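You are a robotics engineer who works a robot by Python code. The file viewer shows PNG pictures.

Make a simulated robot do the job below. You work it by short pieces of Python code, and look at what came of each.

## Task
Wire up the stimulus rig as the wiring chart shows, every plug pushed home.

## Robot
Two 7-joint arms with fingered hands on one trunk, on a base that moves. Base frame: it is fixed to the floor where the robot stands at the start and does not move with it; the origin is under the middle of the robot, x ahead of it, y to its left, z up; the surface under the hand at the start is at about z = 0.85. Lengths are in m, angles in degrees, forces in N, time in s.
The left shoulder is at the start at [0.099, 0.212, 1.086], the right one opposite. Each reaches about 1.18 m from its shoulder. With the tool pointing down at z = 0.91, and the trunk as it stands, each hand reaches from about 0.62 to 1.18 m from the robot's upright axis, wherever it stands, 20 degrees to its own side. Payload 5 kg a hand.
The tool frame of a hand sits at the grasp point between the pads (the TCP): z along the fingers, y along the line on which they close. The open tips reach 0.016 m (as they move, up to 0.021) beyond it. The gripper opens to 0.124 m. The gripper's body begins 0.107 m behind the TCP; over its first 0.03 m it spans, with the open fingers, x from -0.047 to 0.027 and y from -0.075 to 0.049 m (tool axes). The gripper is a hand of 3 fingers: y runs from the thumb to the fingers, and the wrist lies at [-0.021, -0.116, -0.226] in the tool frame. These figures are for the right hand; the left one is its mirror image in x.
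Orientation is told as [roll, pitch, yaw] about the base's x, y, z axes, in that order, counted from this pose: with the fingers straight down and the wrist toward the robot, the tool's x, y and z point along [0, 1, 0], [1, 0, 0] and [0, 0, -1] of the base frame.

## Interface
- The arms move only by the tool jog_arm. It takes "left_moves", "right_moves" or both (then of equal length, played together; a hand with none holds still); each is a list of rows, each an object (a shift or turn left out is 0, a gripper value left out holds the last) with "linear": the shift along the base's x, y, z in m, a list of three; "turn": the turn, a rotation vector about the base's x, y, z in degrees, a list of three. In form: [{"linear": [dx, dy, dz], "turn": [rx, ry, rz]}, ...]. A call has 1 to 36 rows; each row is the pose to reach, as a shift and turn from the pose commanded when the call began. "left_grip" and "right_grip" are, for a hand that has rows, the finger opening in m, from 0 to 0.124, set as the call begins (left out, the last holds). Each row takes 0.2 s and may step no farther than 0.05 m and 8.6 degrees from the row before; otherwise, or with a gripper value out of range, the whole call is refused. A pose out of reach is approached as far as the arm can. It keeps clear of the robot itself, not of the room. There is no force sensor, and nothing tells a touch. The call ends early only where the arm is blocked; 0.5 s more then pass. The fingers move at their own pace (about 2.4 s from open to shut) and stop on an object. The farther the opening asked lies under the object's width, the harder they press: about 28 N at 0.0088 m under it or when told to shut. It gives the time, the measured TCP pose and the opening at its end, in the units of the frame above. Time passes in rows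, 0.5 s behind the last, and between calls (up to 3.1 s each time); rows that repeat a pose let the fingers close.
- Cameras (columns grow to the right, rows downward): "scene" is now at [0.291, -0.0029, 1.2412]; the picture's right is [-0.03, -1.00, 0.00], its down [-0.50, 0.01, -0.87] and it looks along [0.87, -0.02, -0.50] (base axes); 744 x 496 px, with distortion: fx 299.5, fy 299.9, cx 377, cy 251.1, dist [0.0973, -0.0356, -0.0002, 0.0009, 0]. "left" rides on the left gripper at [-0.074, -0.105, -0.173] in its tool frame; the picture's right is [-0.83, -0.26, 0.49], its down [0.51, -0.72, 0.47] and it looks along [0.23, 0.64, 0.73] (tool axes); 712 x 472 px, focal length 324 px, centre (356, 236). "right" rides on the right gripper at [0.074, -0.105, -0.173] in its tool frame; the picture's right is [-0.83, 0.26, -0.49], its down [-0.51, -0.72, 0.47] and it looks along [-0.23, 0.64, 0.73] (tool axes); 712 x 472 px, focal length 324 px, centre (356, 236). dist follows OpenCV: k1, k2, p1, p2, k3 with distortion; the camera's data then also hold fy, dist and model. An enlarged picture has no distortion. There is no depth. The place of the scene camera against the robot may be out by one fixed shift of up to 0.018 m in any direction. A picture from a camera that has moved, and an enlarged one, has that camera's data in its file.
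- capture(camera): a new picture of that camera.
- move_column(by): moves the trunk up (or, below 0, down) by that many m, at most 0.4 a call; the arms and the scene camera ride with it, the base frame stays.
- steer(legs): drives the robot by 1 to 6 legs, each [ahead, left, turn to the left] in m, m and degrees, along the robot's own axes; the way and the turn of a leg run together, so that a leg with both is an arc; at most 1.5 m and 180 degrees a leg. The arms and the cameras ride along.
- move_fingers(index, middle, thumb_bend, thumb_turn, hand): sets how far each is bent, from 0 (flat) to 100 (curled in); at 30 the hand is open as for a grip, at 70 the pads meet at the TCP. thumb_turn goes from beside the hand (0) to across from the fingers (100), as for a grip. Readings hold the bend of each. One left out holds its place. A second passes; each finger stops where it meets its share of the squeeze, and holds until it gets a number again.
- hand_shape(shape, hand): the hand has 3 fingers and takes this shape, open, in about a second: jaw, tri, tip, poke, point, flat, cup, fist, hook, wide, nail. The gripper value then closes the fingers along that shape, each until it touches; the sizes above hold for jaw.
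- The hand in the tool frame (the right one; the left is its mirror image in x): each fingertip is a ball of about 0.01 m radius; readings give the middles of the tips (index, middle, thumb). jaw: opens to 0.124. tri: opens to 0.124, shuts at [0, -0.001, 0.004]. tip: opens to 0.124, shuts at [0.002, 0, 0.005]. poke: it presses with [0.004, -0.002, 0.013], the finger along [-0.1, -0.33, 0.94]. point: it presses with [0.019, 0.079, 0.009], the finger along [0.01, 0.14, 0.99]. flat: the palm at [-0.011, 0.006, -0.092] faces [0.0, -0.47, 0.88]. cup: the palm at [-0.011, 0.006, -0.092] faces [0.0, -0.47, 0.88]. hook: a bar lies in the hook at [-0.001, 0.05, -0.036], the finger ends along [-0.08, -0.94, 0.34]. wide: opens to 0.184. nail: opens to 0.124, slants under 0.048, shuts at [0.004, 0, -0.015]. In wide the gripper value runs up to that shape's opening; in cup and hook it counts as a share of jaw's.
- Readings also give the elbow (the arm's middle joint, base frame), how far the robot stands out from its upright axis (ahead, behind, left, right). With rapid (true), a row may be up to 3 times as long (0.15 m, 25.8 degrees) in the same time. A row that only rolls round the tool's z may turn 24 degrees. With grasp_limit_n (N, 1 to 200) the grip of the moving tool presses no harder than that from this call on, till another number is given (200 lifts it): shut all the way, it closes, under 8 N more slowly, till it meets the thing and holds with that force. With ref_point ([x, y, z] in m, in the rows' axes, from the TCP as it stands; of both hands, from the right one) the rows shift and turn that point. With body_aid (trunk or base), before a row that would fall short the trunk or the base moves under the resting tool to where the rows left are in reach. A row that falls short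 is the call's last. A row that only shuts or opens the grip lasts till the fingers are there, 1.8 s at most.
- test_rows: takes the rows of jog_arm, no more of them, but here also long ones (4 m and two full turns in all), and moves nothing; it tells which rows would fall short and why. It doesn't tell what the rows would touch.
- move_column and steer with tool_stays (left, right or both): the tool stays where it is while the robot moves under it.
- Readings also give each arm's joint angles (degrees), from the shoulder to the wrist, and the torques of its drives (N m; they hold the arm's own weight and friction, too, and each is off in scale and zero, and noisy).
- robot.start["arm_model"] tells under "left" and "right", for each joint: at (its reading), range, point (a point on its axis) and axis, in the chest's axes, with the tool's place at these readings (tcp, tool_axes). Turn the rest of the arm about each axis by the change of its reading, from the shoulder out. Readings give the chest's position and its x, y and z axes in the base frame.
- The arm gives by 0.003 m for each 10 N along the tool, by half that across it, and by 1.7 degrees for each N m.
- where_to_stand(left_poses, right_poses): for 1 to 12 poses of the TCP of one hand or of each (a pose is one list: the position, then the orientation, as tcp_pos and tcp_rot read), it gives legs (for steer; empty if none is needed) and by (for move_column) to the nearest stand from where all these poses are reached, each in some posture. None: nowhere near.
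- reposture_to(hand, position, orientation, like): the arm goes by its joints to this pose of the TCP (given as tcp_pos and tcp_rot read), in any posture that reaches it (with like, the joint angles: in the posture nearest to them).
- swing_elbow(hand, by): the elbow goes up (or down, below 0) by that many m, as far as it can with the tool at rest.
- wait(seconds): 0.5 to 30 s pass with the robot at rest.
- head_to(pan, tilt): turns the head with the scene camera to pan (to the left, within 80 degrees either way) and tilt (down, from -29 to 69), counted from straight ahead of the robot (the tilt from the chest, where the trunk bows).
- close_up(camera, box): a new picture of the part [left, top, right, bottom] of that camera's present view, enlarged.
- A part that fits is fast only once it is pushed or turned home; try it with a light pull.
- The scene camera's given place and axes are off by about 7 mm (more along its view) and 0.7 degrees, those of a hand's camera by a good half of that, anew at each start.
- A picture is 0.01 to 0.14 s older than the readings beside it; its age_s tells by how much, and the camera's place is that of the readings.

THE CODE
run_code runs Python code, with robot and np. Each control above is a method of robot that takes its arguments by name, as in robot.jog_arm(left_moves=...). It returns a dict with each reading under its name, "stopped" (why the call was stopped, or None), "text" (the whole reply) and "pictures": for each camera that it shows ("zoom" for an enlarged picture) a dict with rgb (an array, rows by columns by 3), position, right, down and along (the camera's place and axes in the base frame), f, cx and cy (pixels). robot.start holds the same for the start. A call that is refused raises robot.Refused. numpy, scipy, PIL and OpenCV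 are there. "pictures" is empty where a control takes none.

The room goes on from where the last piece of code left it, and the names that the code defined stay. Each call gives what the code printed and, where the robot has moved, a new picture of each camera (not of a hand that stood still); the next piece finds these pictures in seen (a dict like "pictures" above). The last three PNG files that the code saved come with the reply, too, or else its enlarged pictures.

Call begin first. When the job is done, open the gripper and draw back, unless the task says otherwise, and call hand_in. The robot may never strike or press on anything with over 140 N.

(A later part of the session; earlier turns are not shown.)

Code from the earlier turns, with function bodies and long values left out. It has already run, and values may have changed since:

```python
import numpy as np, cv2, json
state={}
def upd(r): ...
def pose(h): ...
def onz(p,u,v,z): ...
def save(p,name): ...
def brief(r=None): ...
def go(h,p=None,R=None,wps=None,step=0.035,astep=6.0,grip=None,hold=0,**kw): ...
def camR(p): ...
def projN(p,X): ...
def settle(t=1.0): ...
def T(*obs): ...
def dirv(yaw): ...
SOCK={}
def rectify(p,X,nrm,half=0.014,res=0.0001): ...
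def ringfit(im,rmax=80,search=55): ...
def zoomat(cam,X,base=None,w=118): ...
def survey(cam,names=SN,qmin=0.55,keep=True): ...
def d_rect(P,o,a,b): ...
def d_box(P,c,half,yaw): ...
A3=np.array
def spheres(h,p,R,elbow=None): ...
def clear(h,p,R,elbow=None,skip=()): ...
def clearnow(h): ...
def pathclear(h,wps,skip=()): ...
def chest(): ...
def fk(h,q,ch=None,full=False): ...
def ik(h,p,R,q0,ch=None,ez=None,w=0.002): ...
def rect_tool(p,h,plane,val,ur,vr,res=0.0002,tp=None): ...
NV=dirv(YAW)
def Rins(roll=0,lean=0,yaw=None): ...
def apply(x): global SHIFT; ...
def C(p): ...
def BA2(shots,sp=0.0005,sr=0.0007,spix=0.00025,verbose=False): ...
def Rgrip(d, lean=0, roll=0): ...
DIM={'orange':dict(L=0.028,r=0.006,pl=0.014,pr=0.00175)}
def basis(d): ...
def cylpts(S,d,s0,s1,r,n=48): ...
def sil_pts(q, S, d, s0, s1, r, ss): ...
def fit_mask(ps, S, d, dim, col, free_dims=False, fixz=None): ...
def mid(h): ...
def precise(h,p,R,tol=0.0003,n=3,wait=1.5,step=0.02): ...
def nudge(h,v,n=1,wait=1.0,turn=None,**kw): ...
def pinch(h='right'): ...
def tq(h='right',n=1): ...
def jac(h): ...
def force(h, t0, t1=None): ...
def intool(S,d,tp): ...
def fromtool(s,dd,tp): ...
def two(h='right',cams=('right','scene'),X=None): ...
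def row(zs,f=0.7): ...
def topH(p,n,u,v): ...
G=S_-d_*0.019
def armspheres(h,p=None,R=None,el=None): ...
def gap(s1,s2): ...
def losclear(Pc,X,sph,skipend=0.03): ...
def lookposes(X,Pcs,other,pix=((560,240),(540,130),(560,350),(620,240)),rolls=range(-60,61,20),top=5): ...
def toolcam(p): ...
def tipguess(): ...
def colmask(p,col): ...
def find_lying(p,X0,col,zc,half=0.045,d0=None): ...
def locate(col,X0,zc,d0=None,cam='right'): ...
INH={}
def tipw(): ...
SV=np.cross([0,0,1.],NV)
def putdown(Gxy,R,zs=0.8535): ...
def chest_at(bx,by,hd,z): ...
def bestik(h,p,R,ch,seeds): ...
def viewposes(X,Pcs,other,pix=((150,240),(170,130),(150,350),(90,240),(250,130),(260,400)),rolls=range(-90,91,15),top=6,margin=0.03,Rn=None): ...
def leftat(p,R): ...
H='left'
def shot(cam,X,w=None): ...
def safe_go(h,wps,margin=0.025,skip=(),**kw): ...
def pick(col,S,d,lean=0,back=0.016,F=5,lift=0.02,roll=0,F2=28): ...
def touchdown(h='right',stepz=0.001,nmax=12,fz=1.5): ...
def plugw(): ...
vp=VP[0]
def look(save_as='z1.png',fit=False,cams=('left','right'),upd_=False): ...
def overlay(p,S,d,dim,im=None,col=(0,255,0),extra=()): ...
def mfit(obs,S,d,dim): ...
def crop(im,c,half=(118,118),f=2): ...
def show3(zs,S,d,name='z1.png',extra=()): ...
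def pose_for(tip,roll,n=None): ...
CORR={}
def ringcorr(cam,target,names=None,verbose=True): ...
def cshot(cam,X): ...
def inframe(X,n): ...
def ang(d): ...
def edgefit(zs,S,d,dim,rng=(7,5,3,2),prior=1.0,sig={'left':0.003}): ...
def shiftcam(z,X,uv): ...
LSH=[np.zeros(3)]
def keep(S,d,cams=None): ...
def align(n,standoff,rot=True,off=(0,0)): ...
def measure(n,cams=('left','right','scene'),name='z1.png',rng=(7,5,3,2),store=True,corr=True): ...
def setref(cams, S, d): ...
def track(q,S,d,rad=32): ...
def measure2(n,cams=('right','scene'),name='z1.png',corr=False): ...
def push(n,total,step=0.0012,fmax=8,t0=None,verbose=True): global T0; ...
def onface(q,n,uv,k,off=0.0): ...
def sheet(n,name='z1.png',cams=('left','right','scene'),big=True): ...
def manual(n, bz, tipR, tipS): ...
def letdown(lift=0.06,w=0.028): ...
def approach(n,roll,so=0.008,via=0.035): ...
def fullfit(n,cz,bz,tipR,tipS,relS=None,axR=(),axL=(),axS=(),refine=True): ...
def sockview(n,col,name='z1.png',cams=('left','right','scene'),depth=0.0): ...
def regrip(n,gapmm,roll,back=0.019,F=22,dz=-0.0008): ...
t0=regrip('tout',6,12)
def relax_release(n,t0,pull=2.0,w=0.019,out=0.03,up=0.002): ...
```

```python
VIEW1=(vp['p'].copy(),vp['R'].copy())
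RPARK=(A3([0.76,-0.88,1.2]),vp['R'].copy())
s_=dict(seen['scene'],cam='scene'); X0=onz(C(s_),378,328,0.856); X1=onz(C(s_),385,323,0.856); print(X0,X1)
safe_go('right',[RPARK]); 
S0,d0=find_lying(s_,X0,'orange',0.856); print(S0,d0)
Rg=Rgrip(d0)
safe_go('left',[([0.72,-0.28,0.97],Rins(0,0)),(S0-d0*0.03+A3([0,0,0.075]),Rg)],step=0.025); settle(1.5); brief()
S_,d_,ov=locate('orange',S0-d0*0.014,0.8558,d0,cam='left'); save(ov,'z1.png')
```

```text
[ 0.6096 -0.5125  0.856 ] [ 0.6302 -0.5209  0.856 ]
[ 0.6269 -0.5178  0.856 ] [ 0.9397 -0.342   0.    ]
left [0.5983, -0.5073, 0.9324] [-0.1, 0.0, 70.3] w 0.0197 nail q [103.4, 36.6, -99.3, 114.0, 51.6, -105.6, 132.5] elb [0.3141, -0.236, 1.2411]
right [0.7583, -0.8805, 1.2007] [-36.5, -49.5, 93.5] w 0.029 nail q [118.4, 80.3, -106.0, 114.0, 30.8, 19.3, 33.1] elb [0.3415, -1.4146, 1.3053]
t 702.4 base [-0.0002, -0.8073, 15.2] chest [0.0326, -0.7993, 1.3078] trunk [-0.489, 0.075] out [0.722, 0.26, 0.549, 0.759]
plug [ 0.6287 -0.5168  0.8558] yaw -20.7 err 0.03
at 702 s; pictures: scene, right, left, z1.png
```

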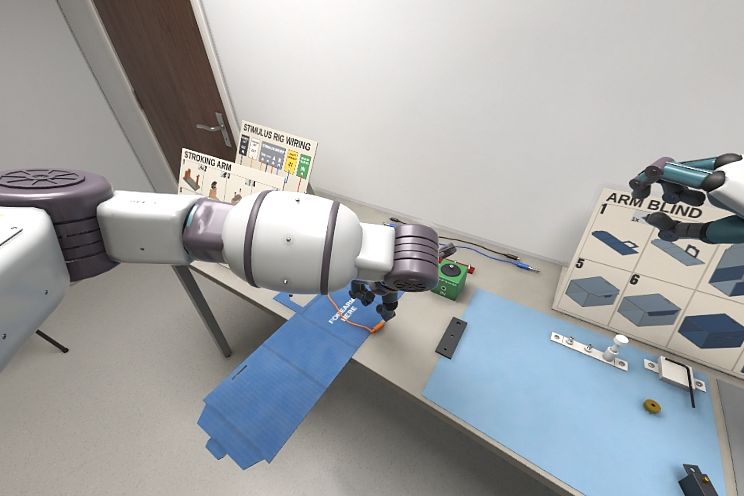

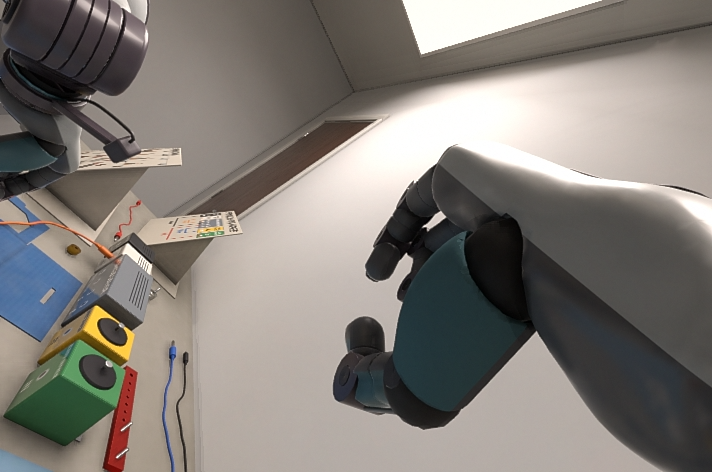

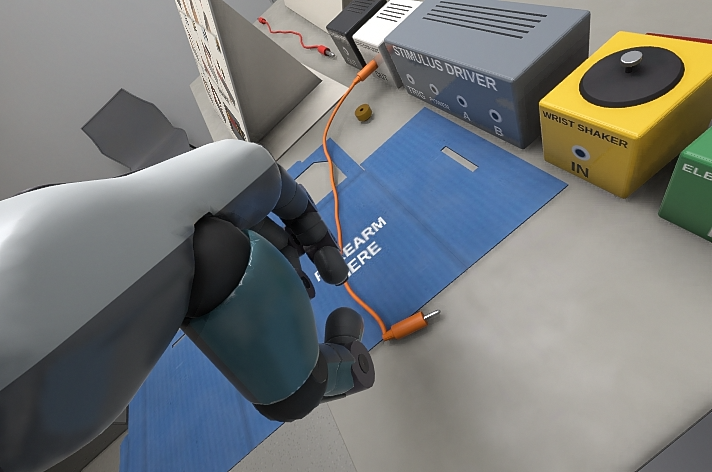

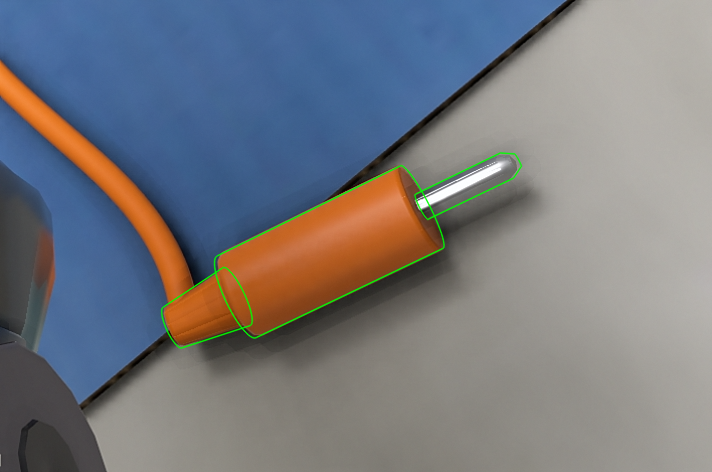

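```python
pick('orange',S_,d_,back=0.017,F=5,F2=None,lift=0.021,roll=3)
INH['s']=INH['s']+A3([-0.001,0,0.001])
save(cshot('left',pinch(H)),'z2.png')
p1,R1=pose_for(SOCK['TRIG']-NV*0.06+A3([0,0,0.005]),12)
go(H,wps=[(A3([0.66,-0.42,0.88]),Rins(5,0)),(p1,R1)],step=0.01,astep=3)
safe_go('right',[(VIEW1[0]+A3([0.01,-0.05,0]),VIEW1[1])])
approach('TRIG',12); cz,bz=sheet('TRIG')
```

```text
touch at [ 0.6128 -0.5114  0.8633] [ 1.1 -0.7  3. ]
width 0.0055 in hand [-0.0202 -0.0012 -0.0087] [-1.      0.0006  0.    ]
OFF TARGET right 0.0047 0.27
(0.021, 'boxes', 4, [0.77, -0.305, 0.873])
[101.9, 28.7, -103.8, 73.1, 43.6, -94.4, 121.3] 0.0051 {'boxes': (0.022, 4), 'table': (0.023, 2), 'stroke': (0.127, 9)} 0.09
{'right': array([-0.0001, -0.0008, -0.0022]), 'scene': array([-0.0001,  0.0002,  0.    ]), 'left': array([-0.0013, -0.0002,  0.    ])}
at 728 s; pictures: scene, right, left, z2.png, z1.png
```

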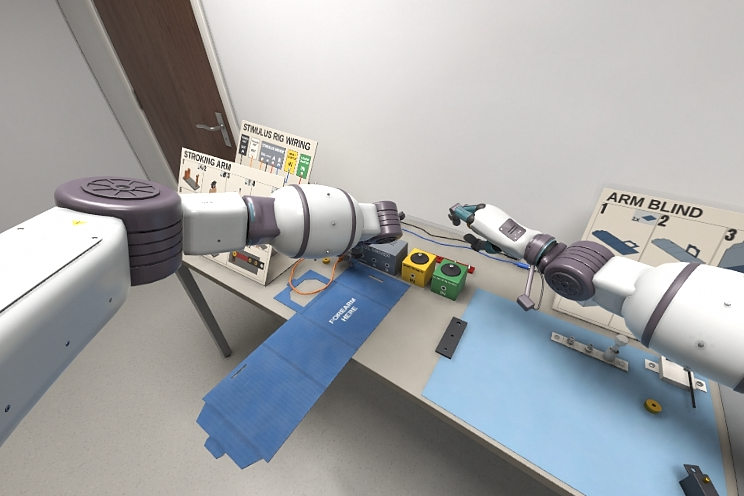

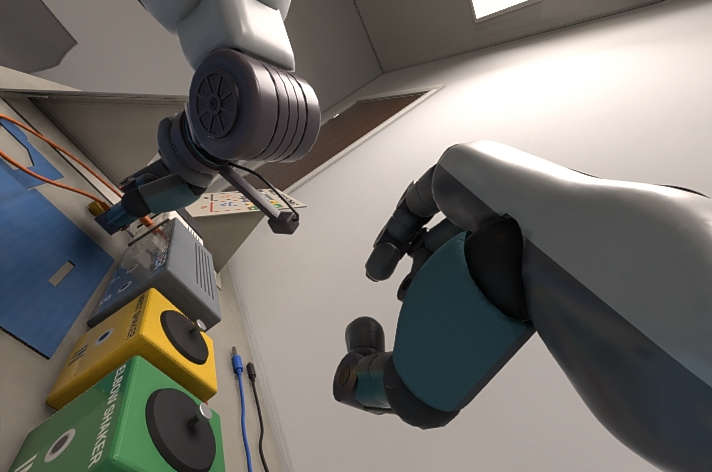

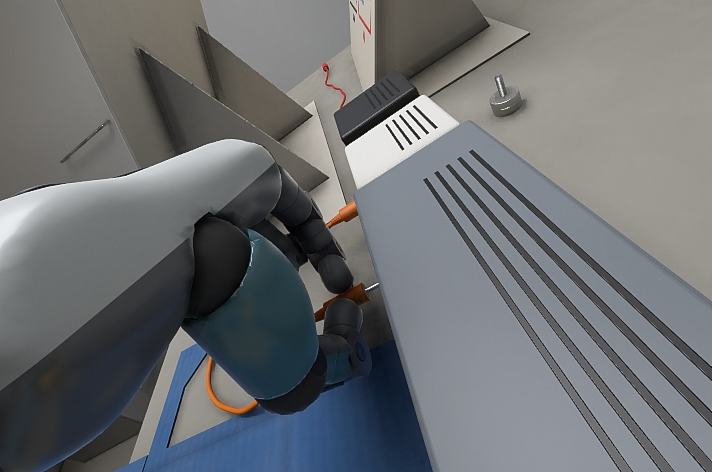

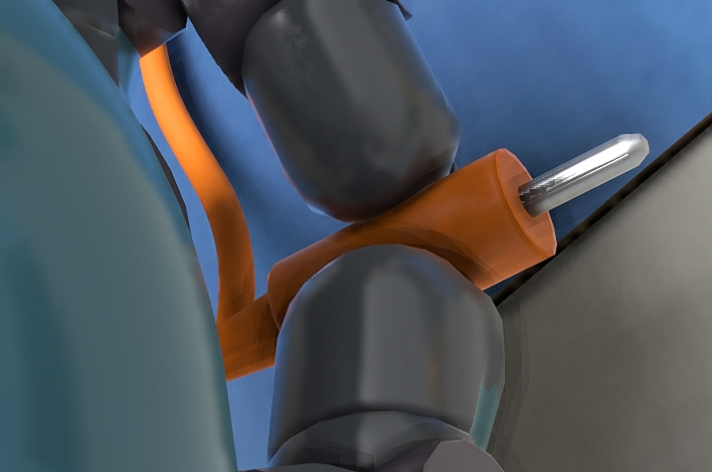

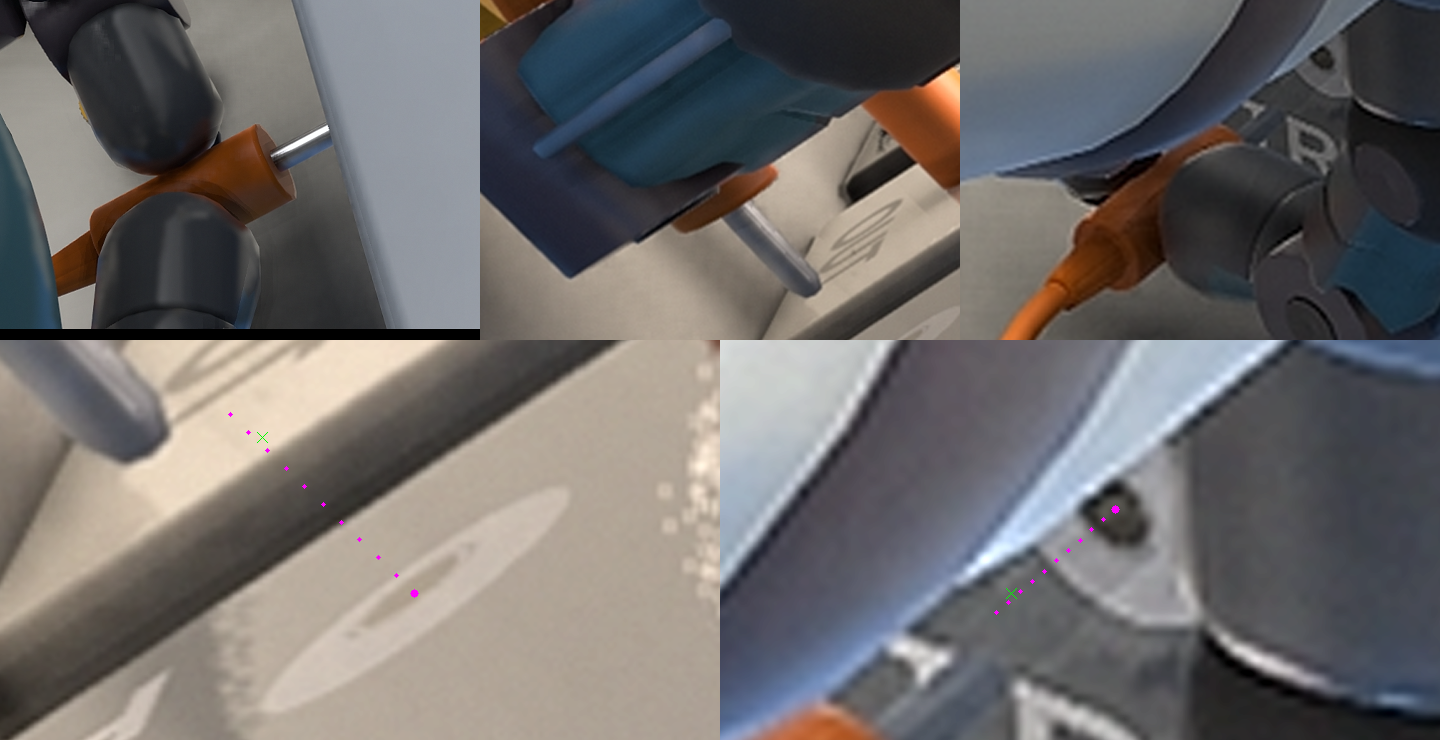

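```python
fullfit('TRIG',cz,bz,(150,452),(983,663),relS=(1058,293),axR=[(733,208)],axL=[(277,158)]); print(INH,mid(H))
align('TRIG',0.0035); cz,bz=sheet('TRIG')
```

```text
res [ 0.01  0.06 -0.02  0.07  0.08  0.02 -0.06]
manual [-10.26   0.96  -3.54] [ 2.  -3.6]
refined [-10.25   0.05  -3.18] [ 0.8 -3. ]
{'col': 'orange', 's': array([-0.0195, -0.0021, -0.0053]), 'd': array([-0.9982,  0.007 ,  0.0601])} [-0.0041 -0.0023 -0.0151]
at 730 s; pictures: scene, left, z0.png, z1.png
```

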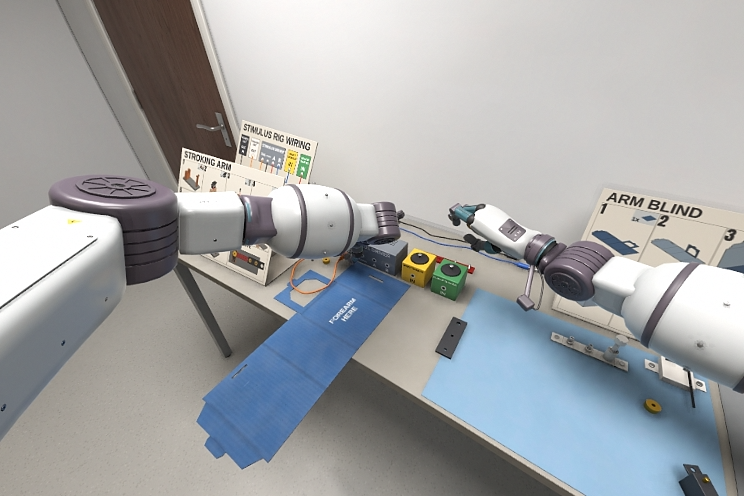

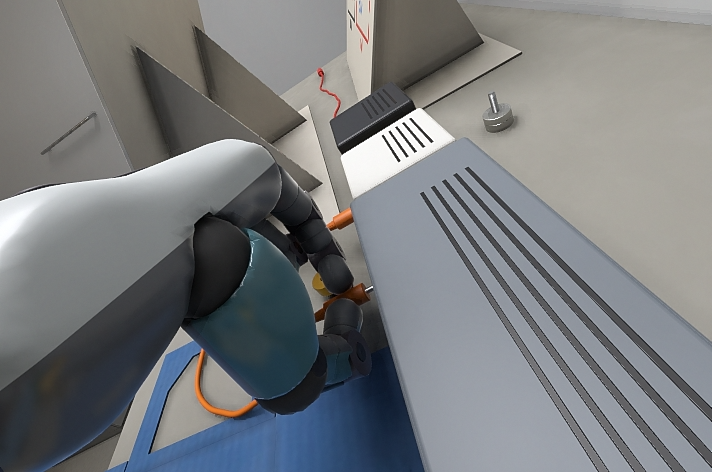

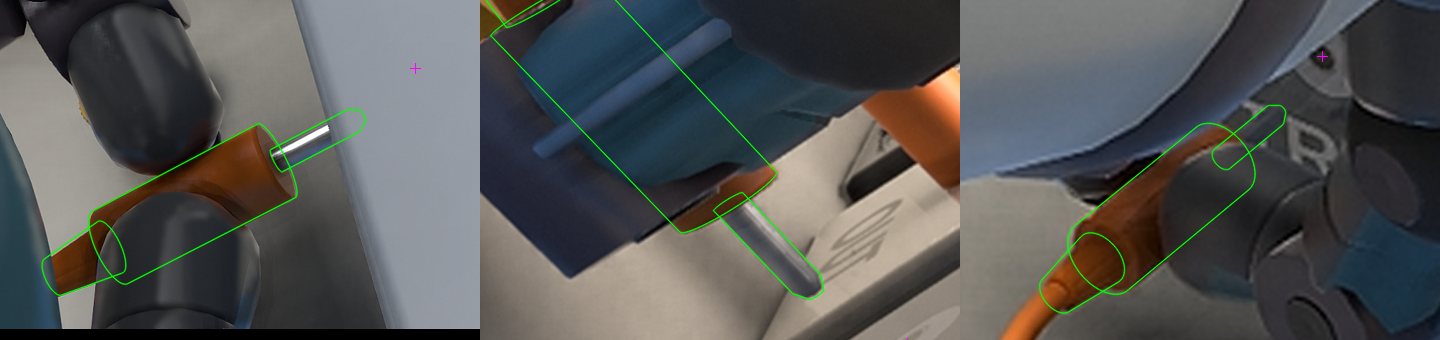

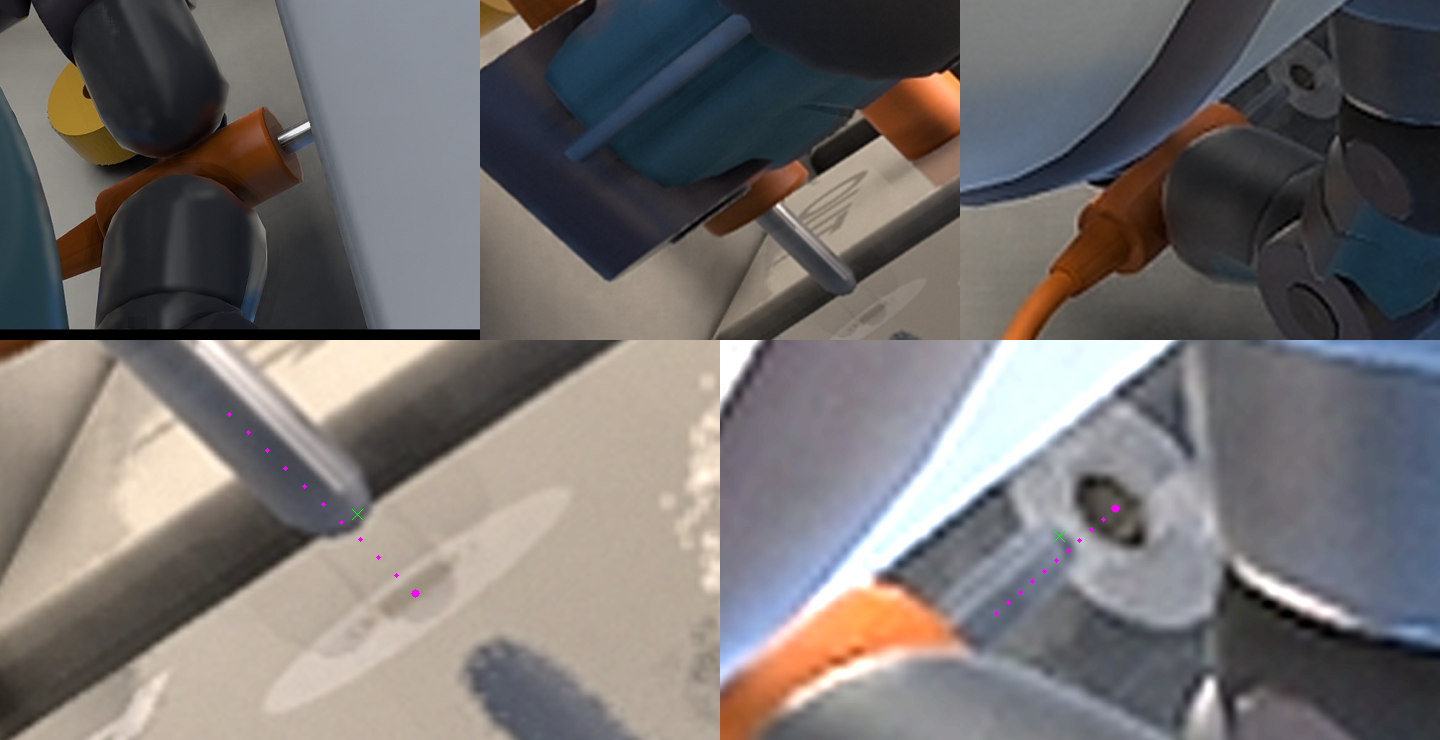

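```python
manual('TRIG',bz,(357,522),(1065,540)); nudge(H,A3([0,0,-0.0002]),wait=0.5)
Fl=push('TRIG',0.0144,step=0.0012,fmax=3.5)
cz,bz=sheet('TRIG')
```

```text
tip [-3.6   0.42  0.26] miss [0.05 0.05] s [-0.0197 -0.0024 -0.0051]
0 tip [-1.64  0.9   0.36] F [-0.6 -1.2  0. ]
1 tip [-0.53  0.8   0.26] F [-1.5 -2.2  2.2]
2 tip [0.52 0.4  1.36] F [-0.  -0.2 -0.6]
3 tip [ 1.32 -0.73  0.06] F [-0.8 -0.7  0.4]
4 tip [1.81 0.41 0.12] F [-0.2 -0.3 -1.1]
5 tip [ 4.48 -0.25  0.12] F [-1.9 -1.2  0.4]
6 tip [ 3.77 -0.22 -0.78] F [-1.1 -0.3 -1.8]
7 tip [5.02 0.4  0.92] F [-2.3 -0.5  0.1]
8 tip [ 7.59 -0.16  1.32] F [-3.2 -1.8  0.6]
9 tip [ 7.64 -0.76  0.12] F [-2.4 -0.9 -0.7]
10 tip [ 8.69 -0.16 -0.58] F [-2.6 -0.8 -0.1]
11 tip [9.91 0.76 1.32] F [-2.4 -0.9 -0. ]
at 744 s; pictures: scene, left, z1.png
```

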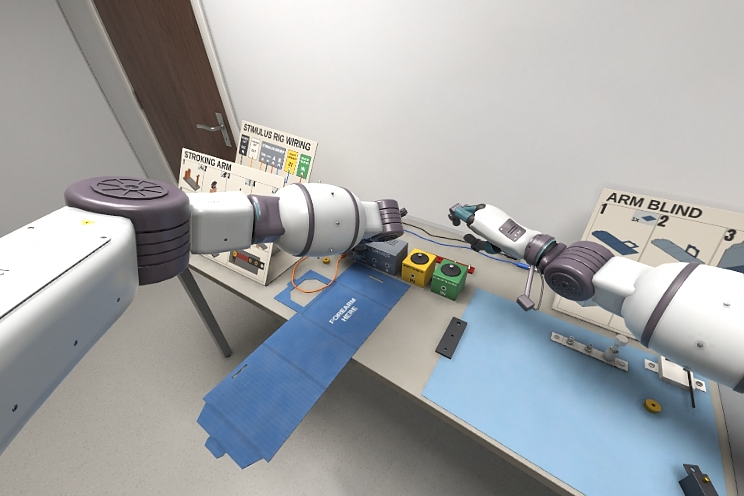

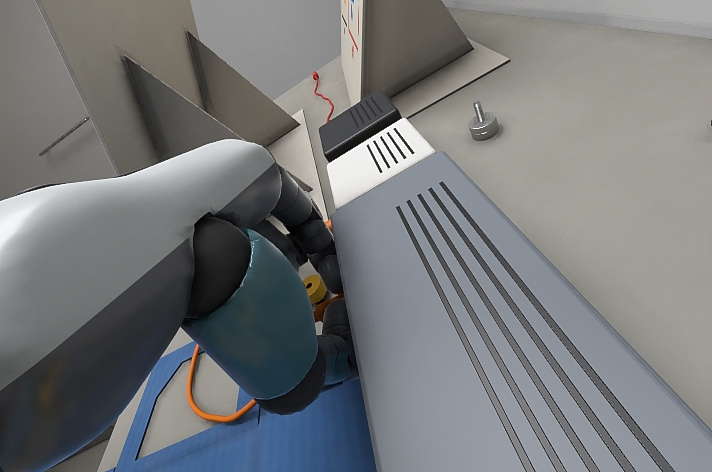

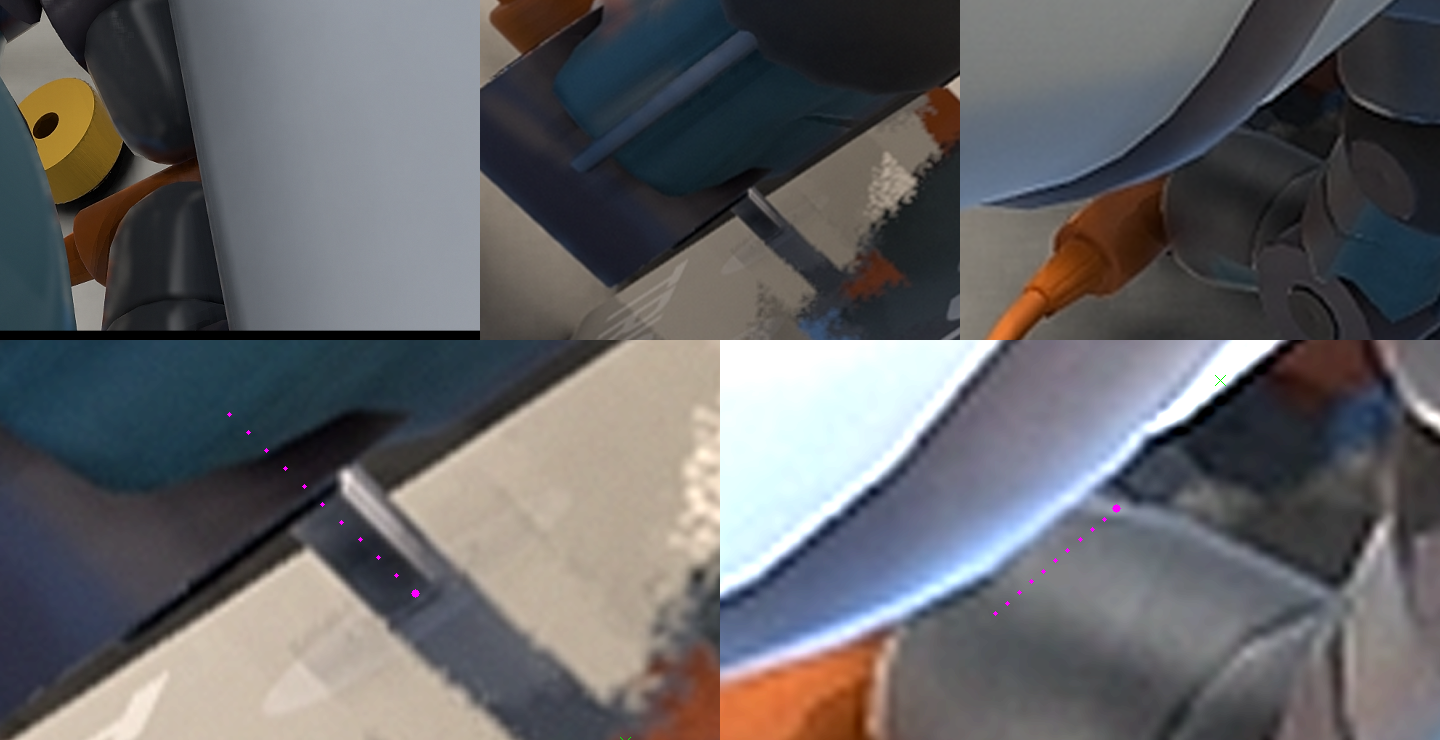

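```python
upd(robot.jog_arm(left_moves=[{}]*2,left_grip=0.0,grasp_limit_n=10))
Fl=push('TRIG',0.003,step=0.001,fmax=5,t0=T0)
def loosen(w=0.019,back=0.022):
    nudge(H,-NV*0.002,wait=0.5)
    upd(robot.jog_arm(**{H+'_moves':[{}]*5,H+'_grip':w})); settle(0.5)
    nudge(H,-NV*back+A3([0,0,0.002]),n=4,wait=1.5)
loosen(); cz=sockview('TRIG','orange',depth=0.006)
```

```text
0 tip [10.03  0.57  1.32] F [-2.7 -1.2 -0.4]
1 tip [12.09 -0.05  1.12] F [-2.4 -1.1 -0.1]
2 tip [12.75  0.42  0.62] F [-1.4 -1.1 -0.7]
at 754 s; pictures: scene, left, z1.png
```

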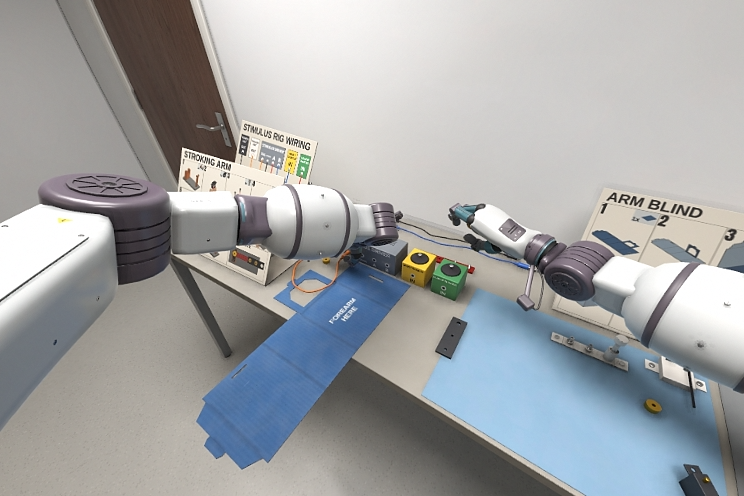

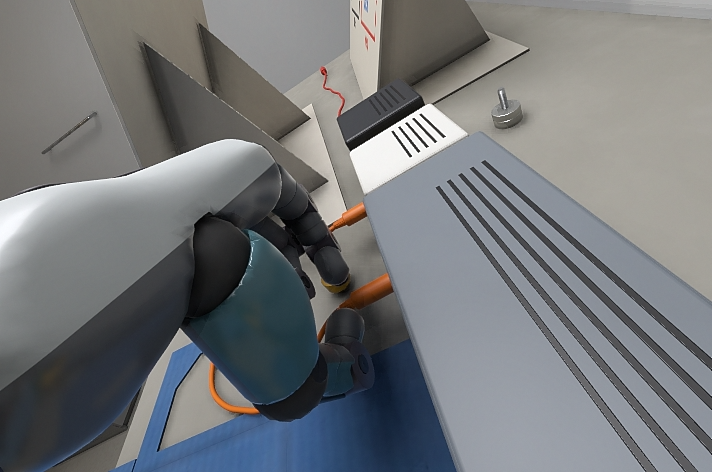

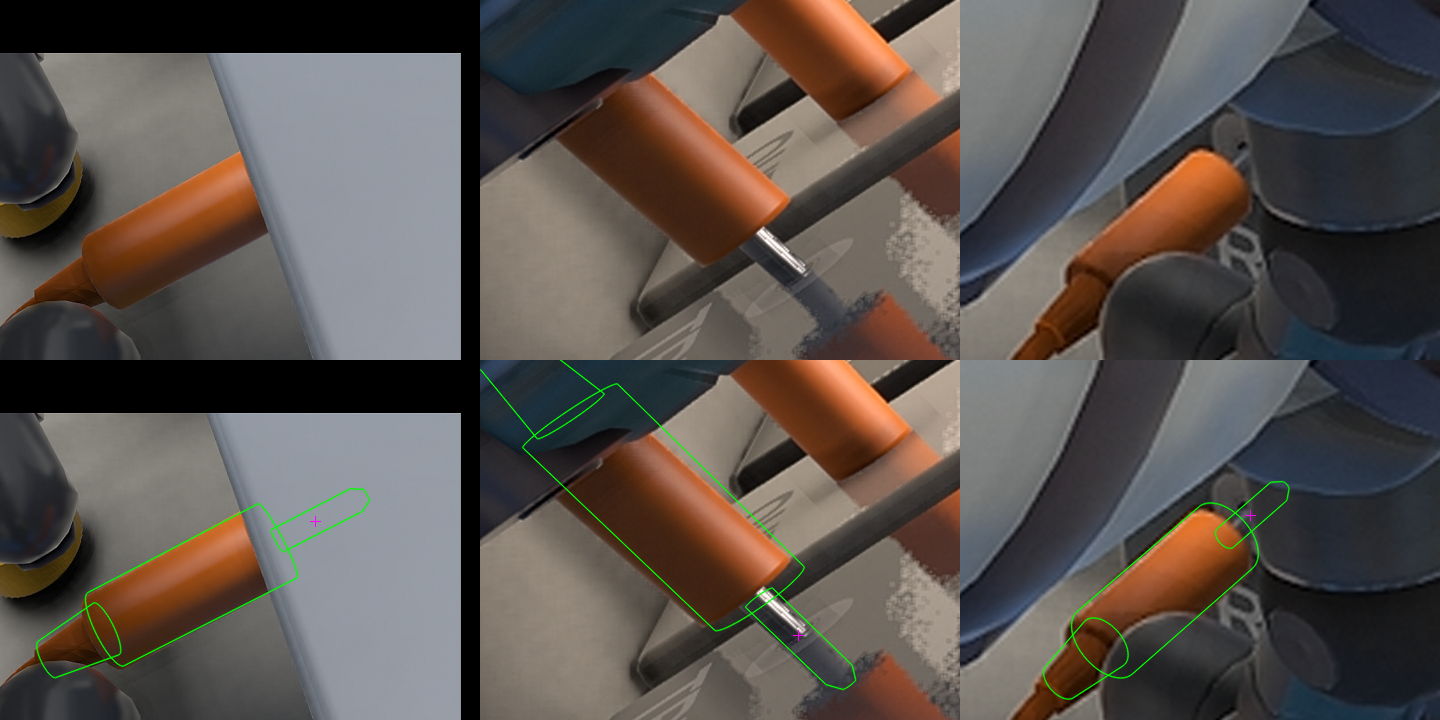

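```python
t0=regrip('TRIG',7,12,dz=-0.001)
push('TRIG',0.0165,step=0.0015,fmax=12.5,t0=t0)
relax_release('TRIG',t0)
ringcorr('right','TRIG',names=['POWER','A','B'],verbose=False)
cz=sockview('TRIG','orange'); brief()
```

```text
width 0.0063 F [-1.2  2.3 -1.5]
0 tip [ 8.44  0.32 -1.14] F [-3.2  1.4 -0.6]
1 tip [ 7.92  0.56 -0.08] F [-7.5  2.  -3.4]
2 tip [6.89 1.81 0.02] F [-9.8  2.3 -4.5]
3 tip [ 7.37  2.05 -0.08] F [-12.    1.5  -5. ]
4 tip [10.86  0.33 -0.18] F [-9.4  2.4 -4.3]
5 tip [12.3   0.63 -2.12] F [-12.    0.1  -3.9]
6 tip [12.66  0.19 -1.05] F [-8.1  0.  -3.1]
7 tip [15.37  0.4  -0.15] F [-11.6  -2.7  -2.4]
8 tip [16.13  0.73 -0.79] F [-12.5  -2.2  -4.4]
pulled with 4.1 N after 9 mm
left [0.758, -0.3022, 0.8952] [0.0, -11.9, 84.7] w 0.02 nail q [103.8, 30.6, -104.4, 76.4, 45.1, -95.8, 121.7] elb [0.3487, -0.2707, 1.2365]
right [0.8362, -0.6193, 1.0363] [-36.8, -49.1, 94.0] w 0.029 nail q [85.3, 46.0, -80.8, 93.5, 57.9, 10.7, -9.5] elb [0.5051, -1.2183, 1.1476]
t 784.5 base [-0.0002, -0.8073, 15.2] chest [0.033, -0.799, 1.3089] trunk [-0.489, 0.075] out [0.904, 0.26, 0.516, 0.618]
at 784 s; pictures: scene, left, z1.png
```

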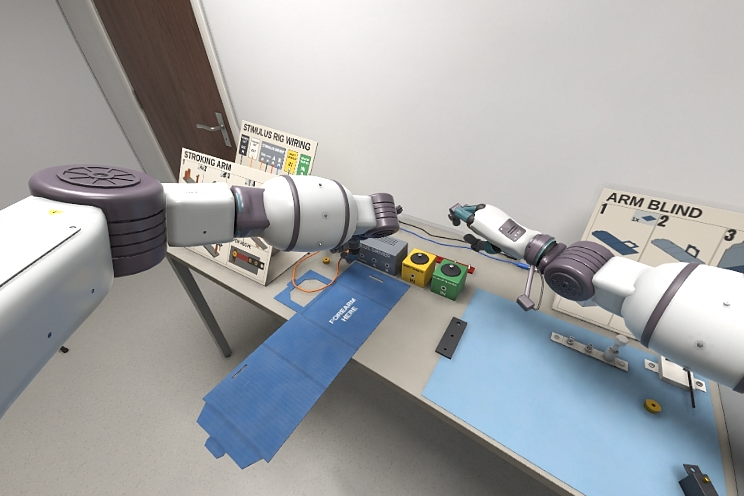

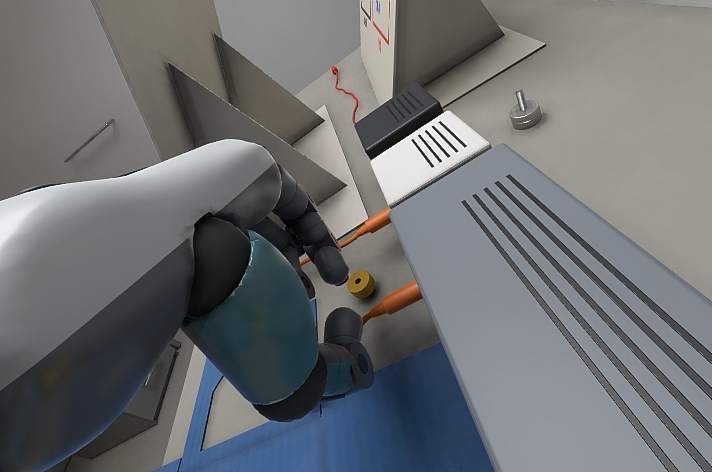

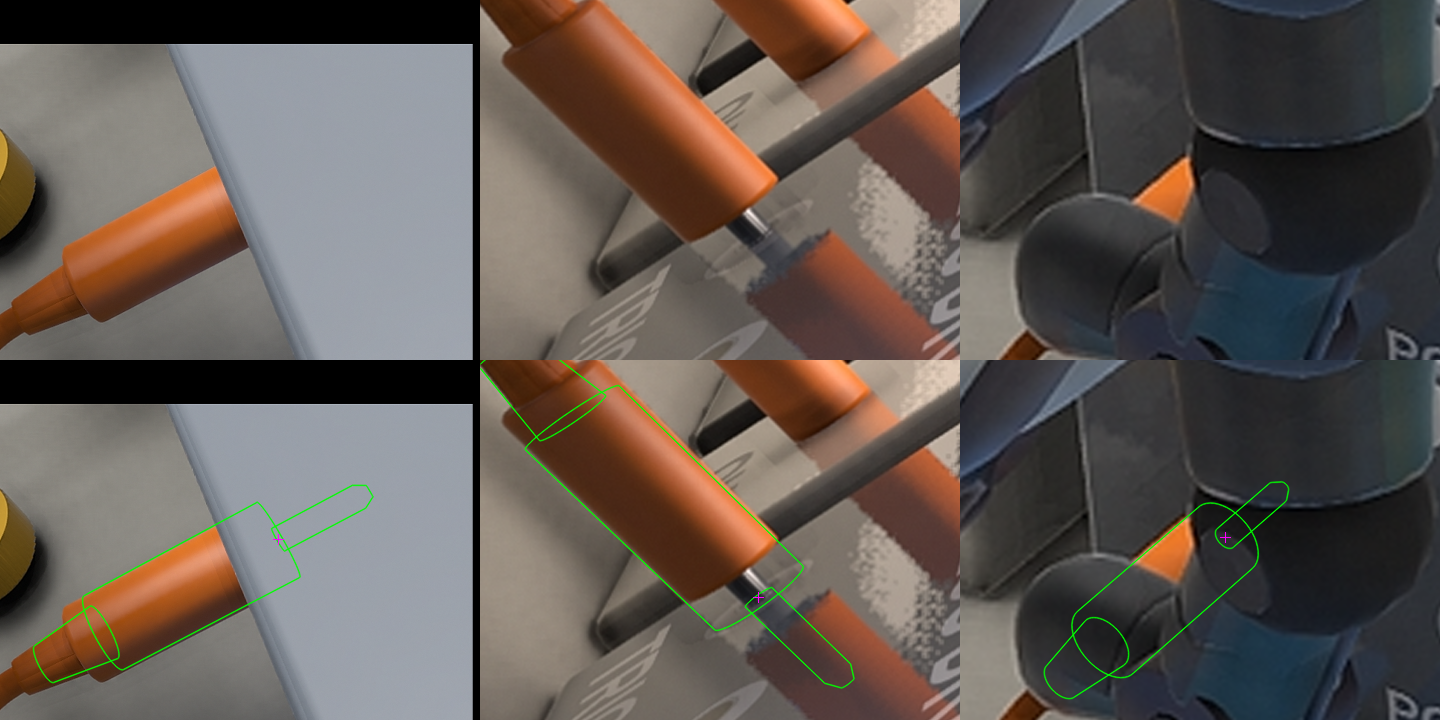

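```python
nudge(H,[0,0,-0.015],n=2,wait=0)
t0=regrip('TRIG',4,12,back=0.021,F=30,dz=0.0)
ims=[]
def mini(n):
    z=cshot('right',SOCK[n]-NV*0.02); q=show3([z],SOCK[n]-NV*0.015,NV,name='_tmp.jpg')[0]
    return overlay(q,SOCK[n],NV,DIM[INH['col']])[::2,::2]
ims.append(mini('TRIG'))
for i in range(5):
    Fl=push('TRIG',0.003,step=0.0015,fmax=18,t0=t0); ims.append(mini('TRIG'))
    if -Fl[0]>18: break
save(np.hstack(ims),'z0.png')
cz=sockview('TRIG','orange')
```

```text
width 0.0047 F [-2.2  1.1 -4.8]
0 tip [10.33  0.42 -0.23] F [-5.3 -0.4 -4.5]
1 tip [ 9.47 -0.06 -1.43] F [-6.9  0.2 -6.6]
0 tip [ 9.53 -0.27 -1.35] F [-11.   -0.4  -6.8]
1 tip [10.73  0.67 -2.4 ] F [-12.3   0.8  -7.2]
0 tip [14.88 -1.42 -3.55] F [-9.4 -0.5 -8.1]
1 tip [15.35 -1.2  -3.76] F [-12.1  -2.2  -8.6]
0 tip [14.98 -0.43 -4.16] F [-13.3  -3.1  -8.7]
1 tip [18.26 -1.75 -6.19] F [ -8.8  -4.1 -11.5]
0 tip [19.07 -0.45 -7.13] F [-11.6  -3.  -14.2]
1 tip [21.1  -1.08 -6.66] F [-14.8  -6.2 -12.8]
at 801 s; pictures: scene, left, z0.png, z1.png
```

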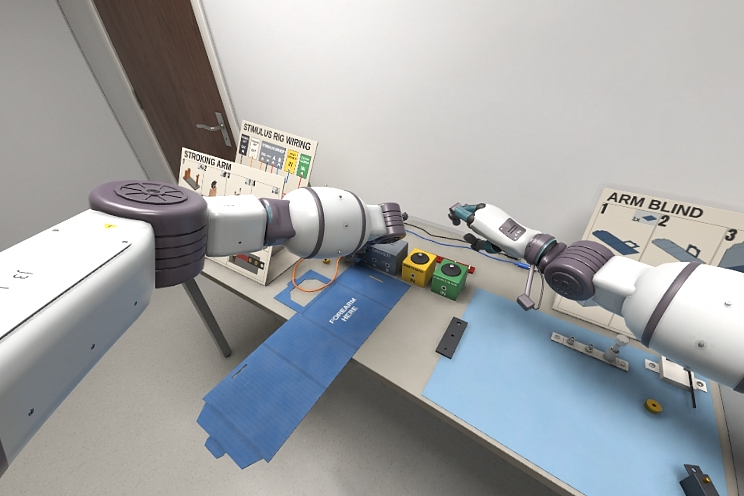

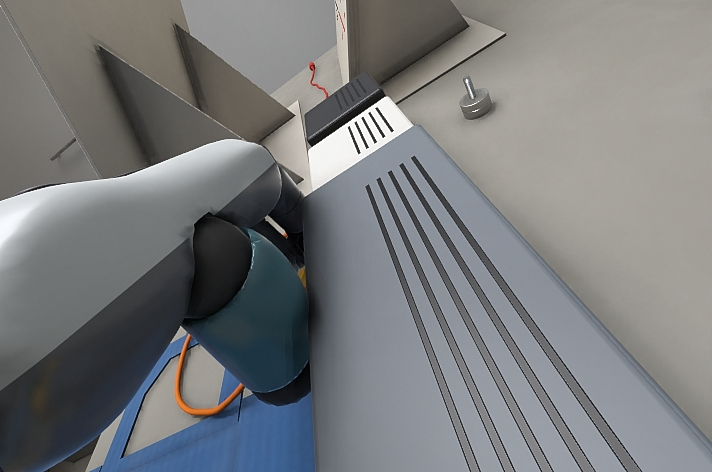

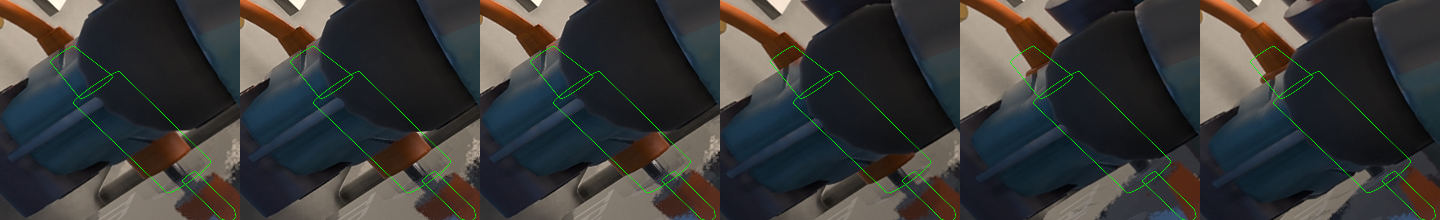

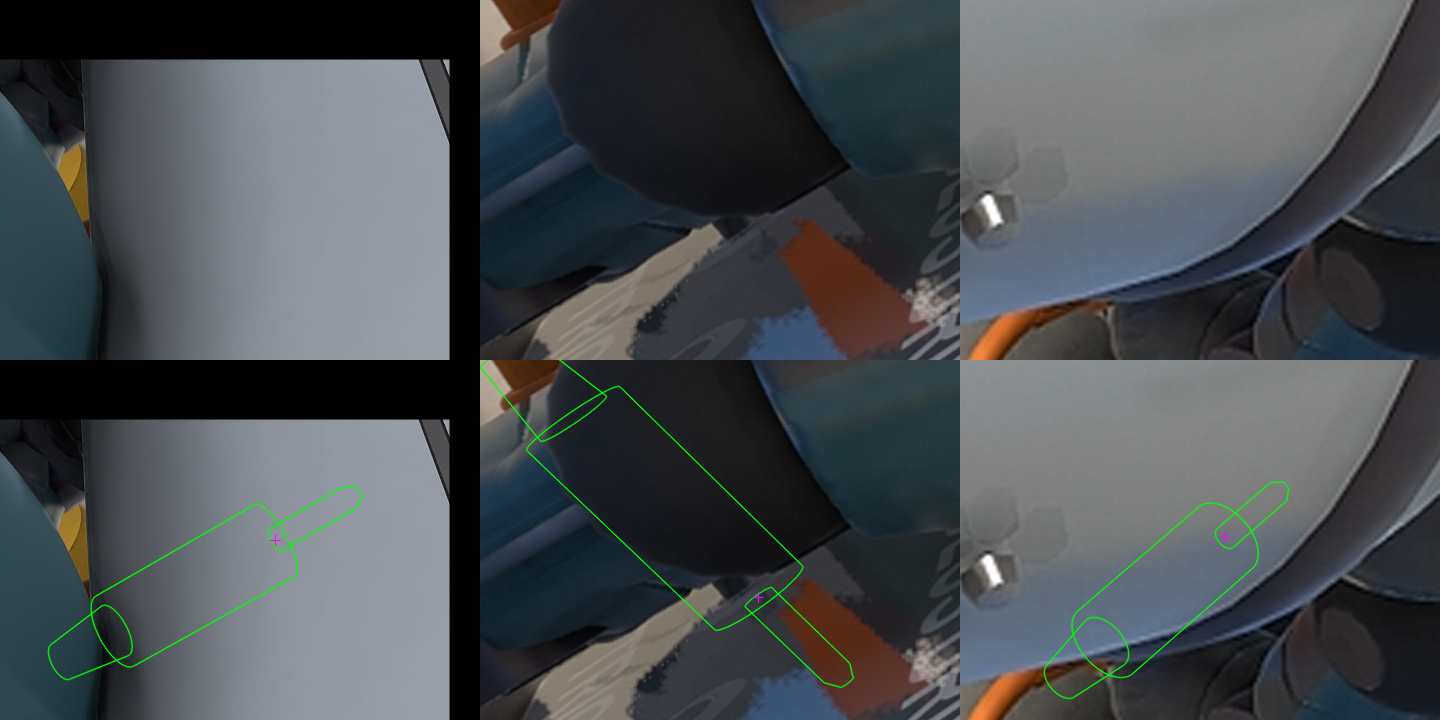

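```python
nudge(H,-NV*0.007,n=3,wait=0.3)
upd(robot.jog_arm(left_moves=[{}]*5,left_grip=0.019)); settle(0.5)
nudge(H,-NV*0.015+A3([0,0,0.004]),n=3,wait=1.5)
cz=sockview('TRIG','orange',name='z0.png',depth=0.004)
def tqavg(h,n=3):
    out=[]
    for i in range(n): settle(0.5); out.append(tq(h))
    return np.mean(out,0)
def lf(F): return np.round([F@NV,F@SV,F[2]],1)
G=SOCK['TRIG']-NV*0.024; Rg=Rins(12,0)
go(H,G+A3([0,0,0.0035])-Rg@mid(H),Rg,step=0.005,astep=3); settle(1)
for i in range(3):
    t0=tqavg(H); p_=inframe(pinch(H),'TRIG')
    upd(robot.jog_arm(left_moves=[{}]*5,left_grip=0.0,grasp_limit_n=20)); F=force(H,t0,tqavg(H))
    print('pinch',p_,'->',inframe(pinch(H),'TRIG'),'F',lf(F),state['left_grip_width'])
    upd(robot.jog_arm(left_moves=[{}]*5,left_grip=0.019)); 
    if i<2: nudge(H,[0,0,-0.0015],wait=0.5)
```

```text
Traceback (most recent call last):
  File "code78", line 2, in <module>
    nudge(H,-NV*0.007,n=3,wait=0.3)
    ~~~~~^^^^^^^^^^^^^^^^^^^^^^^^^^
  File "code29", line 15, in nudge
    if wait: settle(wait)
             ~~~~~~^^^^^^
  File "code11", line 5, in settle
    def settle(t=1.0): upd(robot.wait(seconds=t))
                           ~~~~~~~~~~^^^^^^^^^^^
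Refused: 0.3 is not a number from 0.5 to 30
at 802 s; pictures: scene
```

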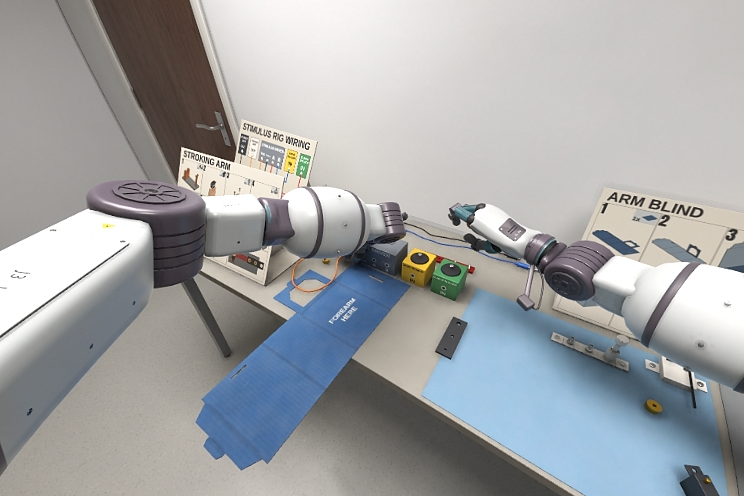

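```python
upd(robot.jog_arm(left_moves=[{}]*5,left_grip=0.019)); settle(0.5); print(inframe(pinch(H),'TRIG'))
nudge(H,-NV*0.015+A3([0,0,0.004]),n=3,wait=1.5)
cz=sockview('TRIG','orange',name='z0.png',depth=0.004)
def tqavg(h,n=3):
    out=[]
    for i in range(n): settle(0.5); out.append(tq(h))
    return np.mean(out,0)
def lf(F): return np.round([F@NV,F@SV,F[2]],1)
G=SOCK['TRIG']-NV*0.024; Rg=Rins(12,0)
go(H,G+A3([0,0,0.0035])-Rg@mid(H),Rg,step=0.005,astep=3); settle(1)
for i in range(3):
    t0=tqavg(H); p_=inframe(pinch(H),'TRIG')
    upd(robot.jog_arm(left_moves=[{}]*5,left_grip=0.0,grasp_limit_n=20)); F=force(H,t0,tqavg(H))
    print('pinch',p_,'->',inframe(pinch(H),'TRIG'),'F',lf(F),state['left_grip_width'])
    upd(robot.jog_arm(left_moves=[{}]*5,left_grip=0.019)); 
    if i<2: nudge(H,[0,0,-0.0015],wait=0.5)
```

```text
[-16.39   2.99  -2.8 ]
pinch [-25.34  -0.15   2.5 ] -> [-24.94  -1.38   2.95] F [-1.5  1.4 -0.8] 0.005
pinch [-23.38  -0.86   2.65] -> [-22.29  -1.67   2.43] F [-0.1  2.4 -0.5] 0.0061
pinch [-25.22  -0.54   0.09] -> [-25.19  -0.74   0.24] F [-0.4  2.3 -1.3] 0.0052
at 832 s; pictures: scene, left, z0.png
```

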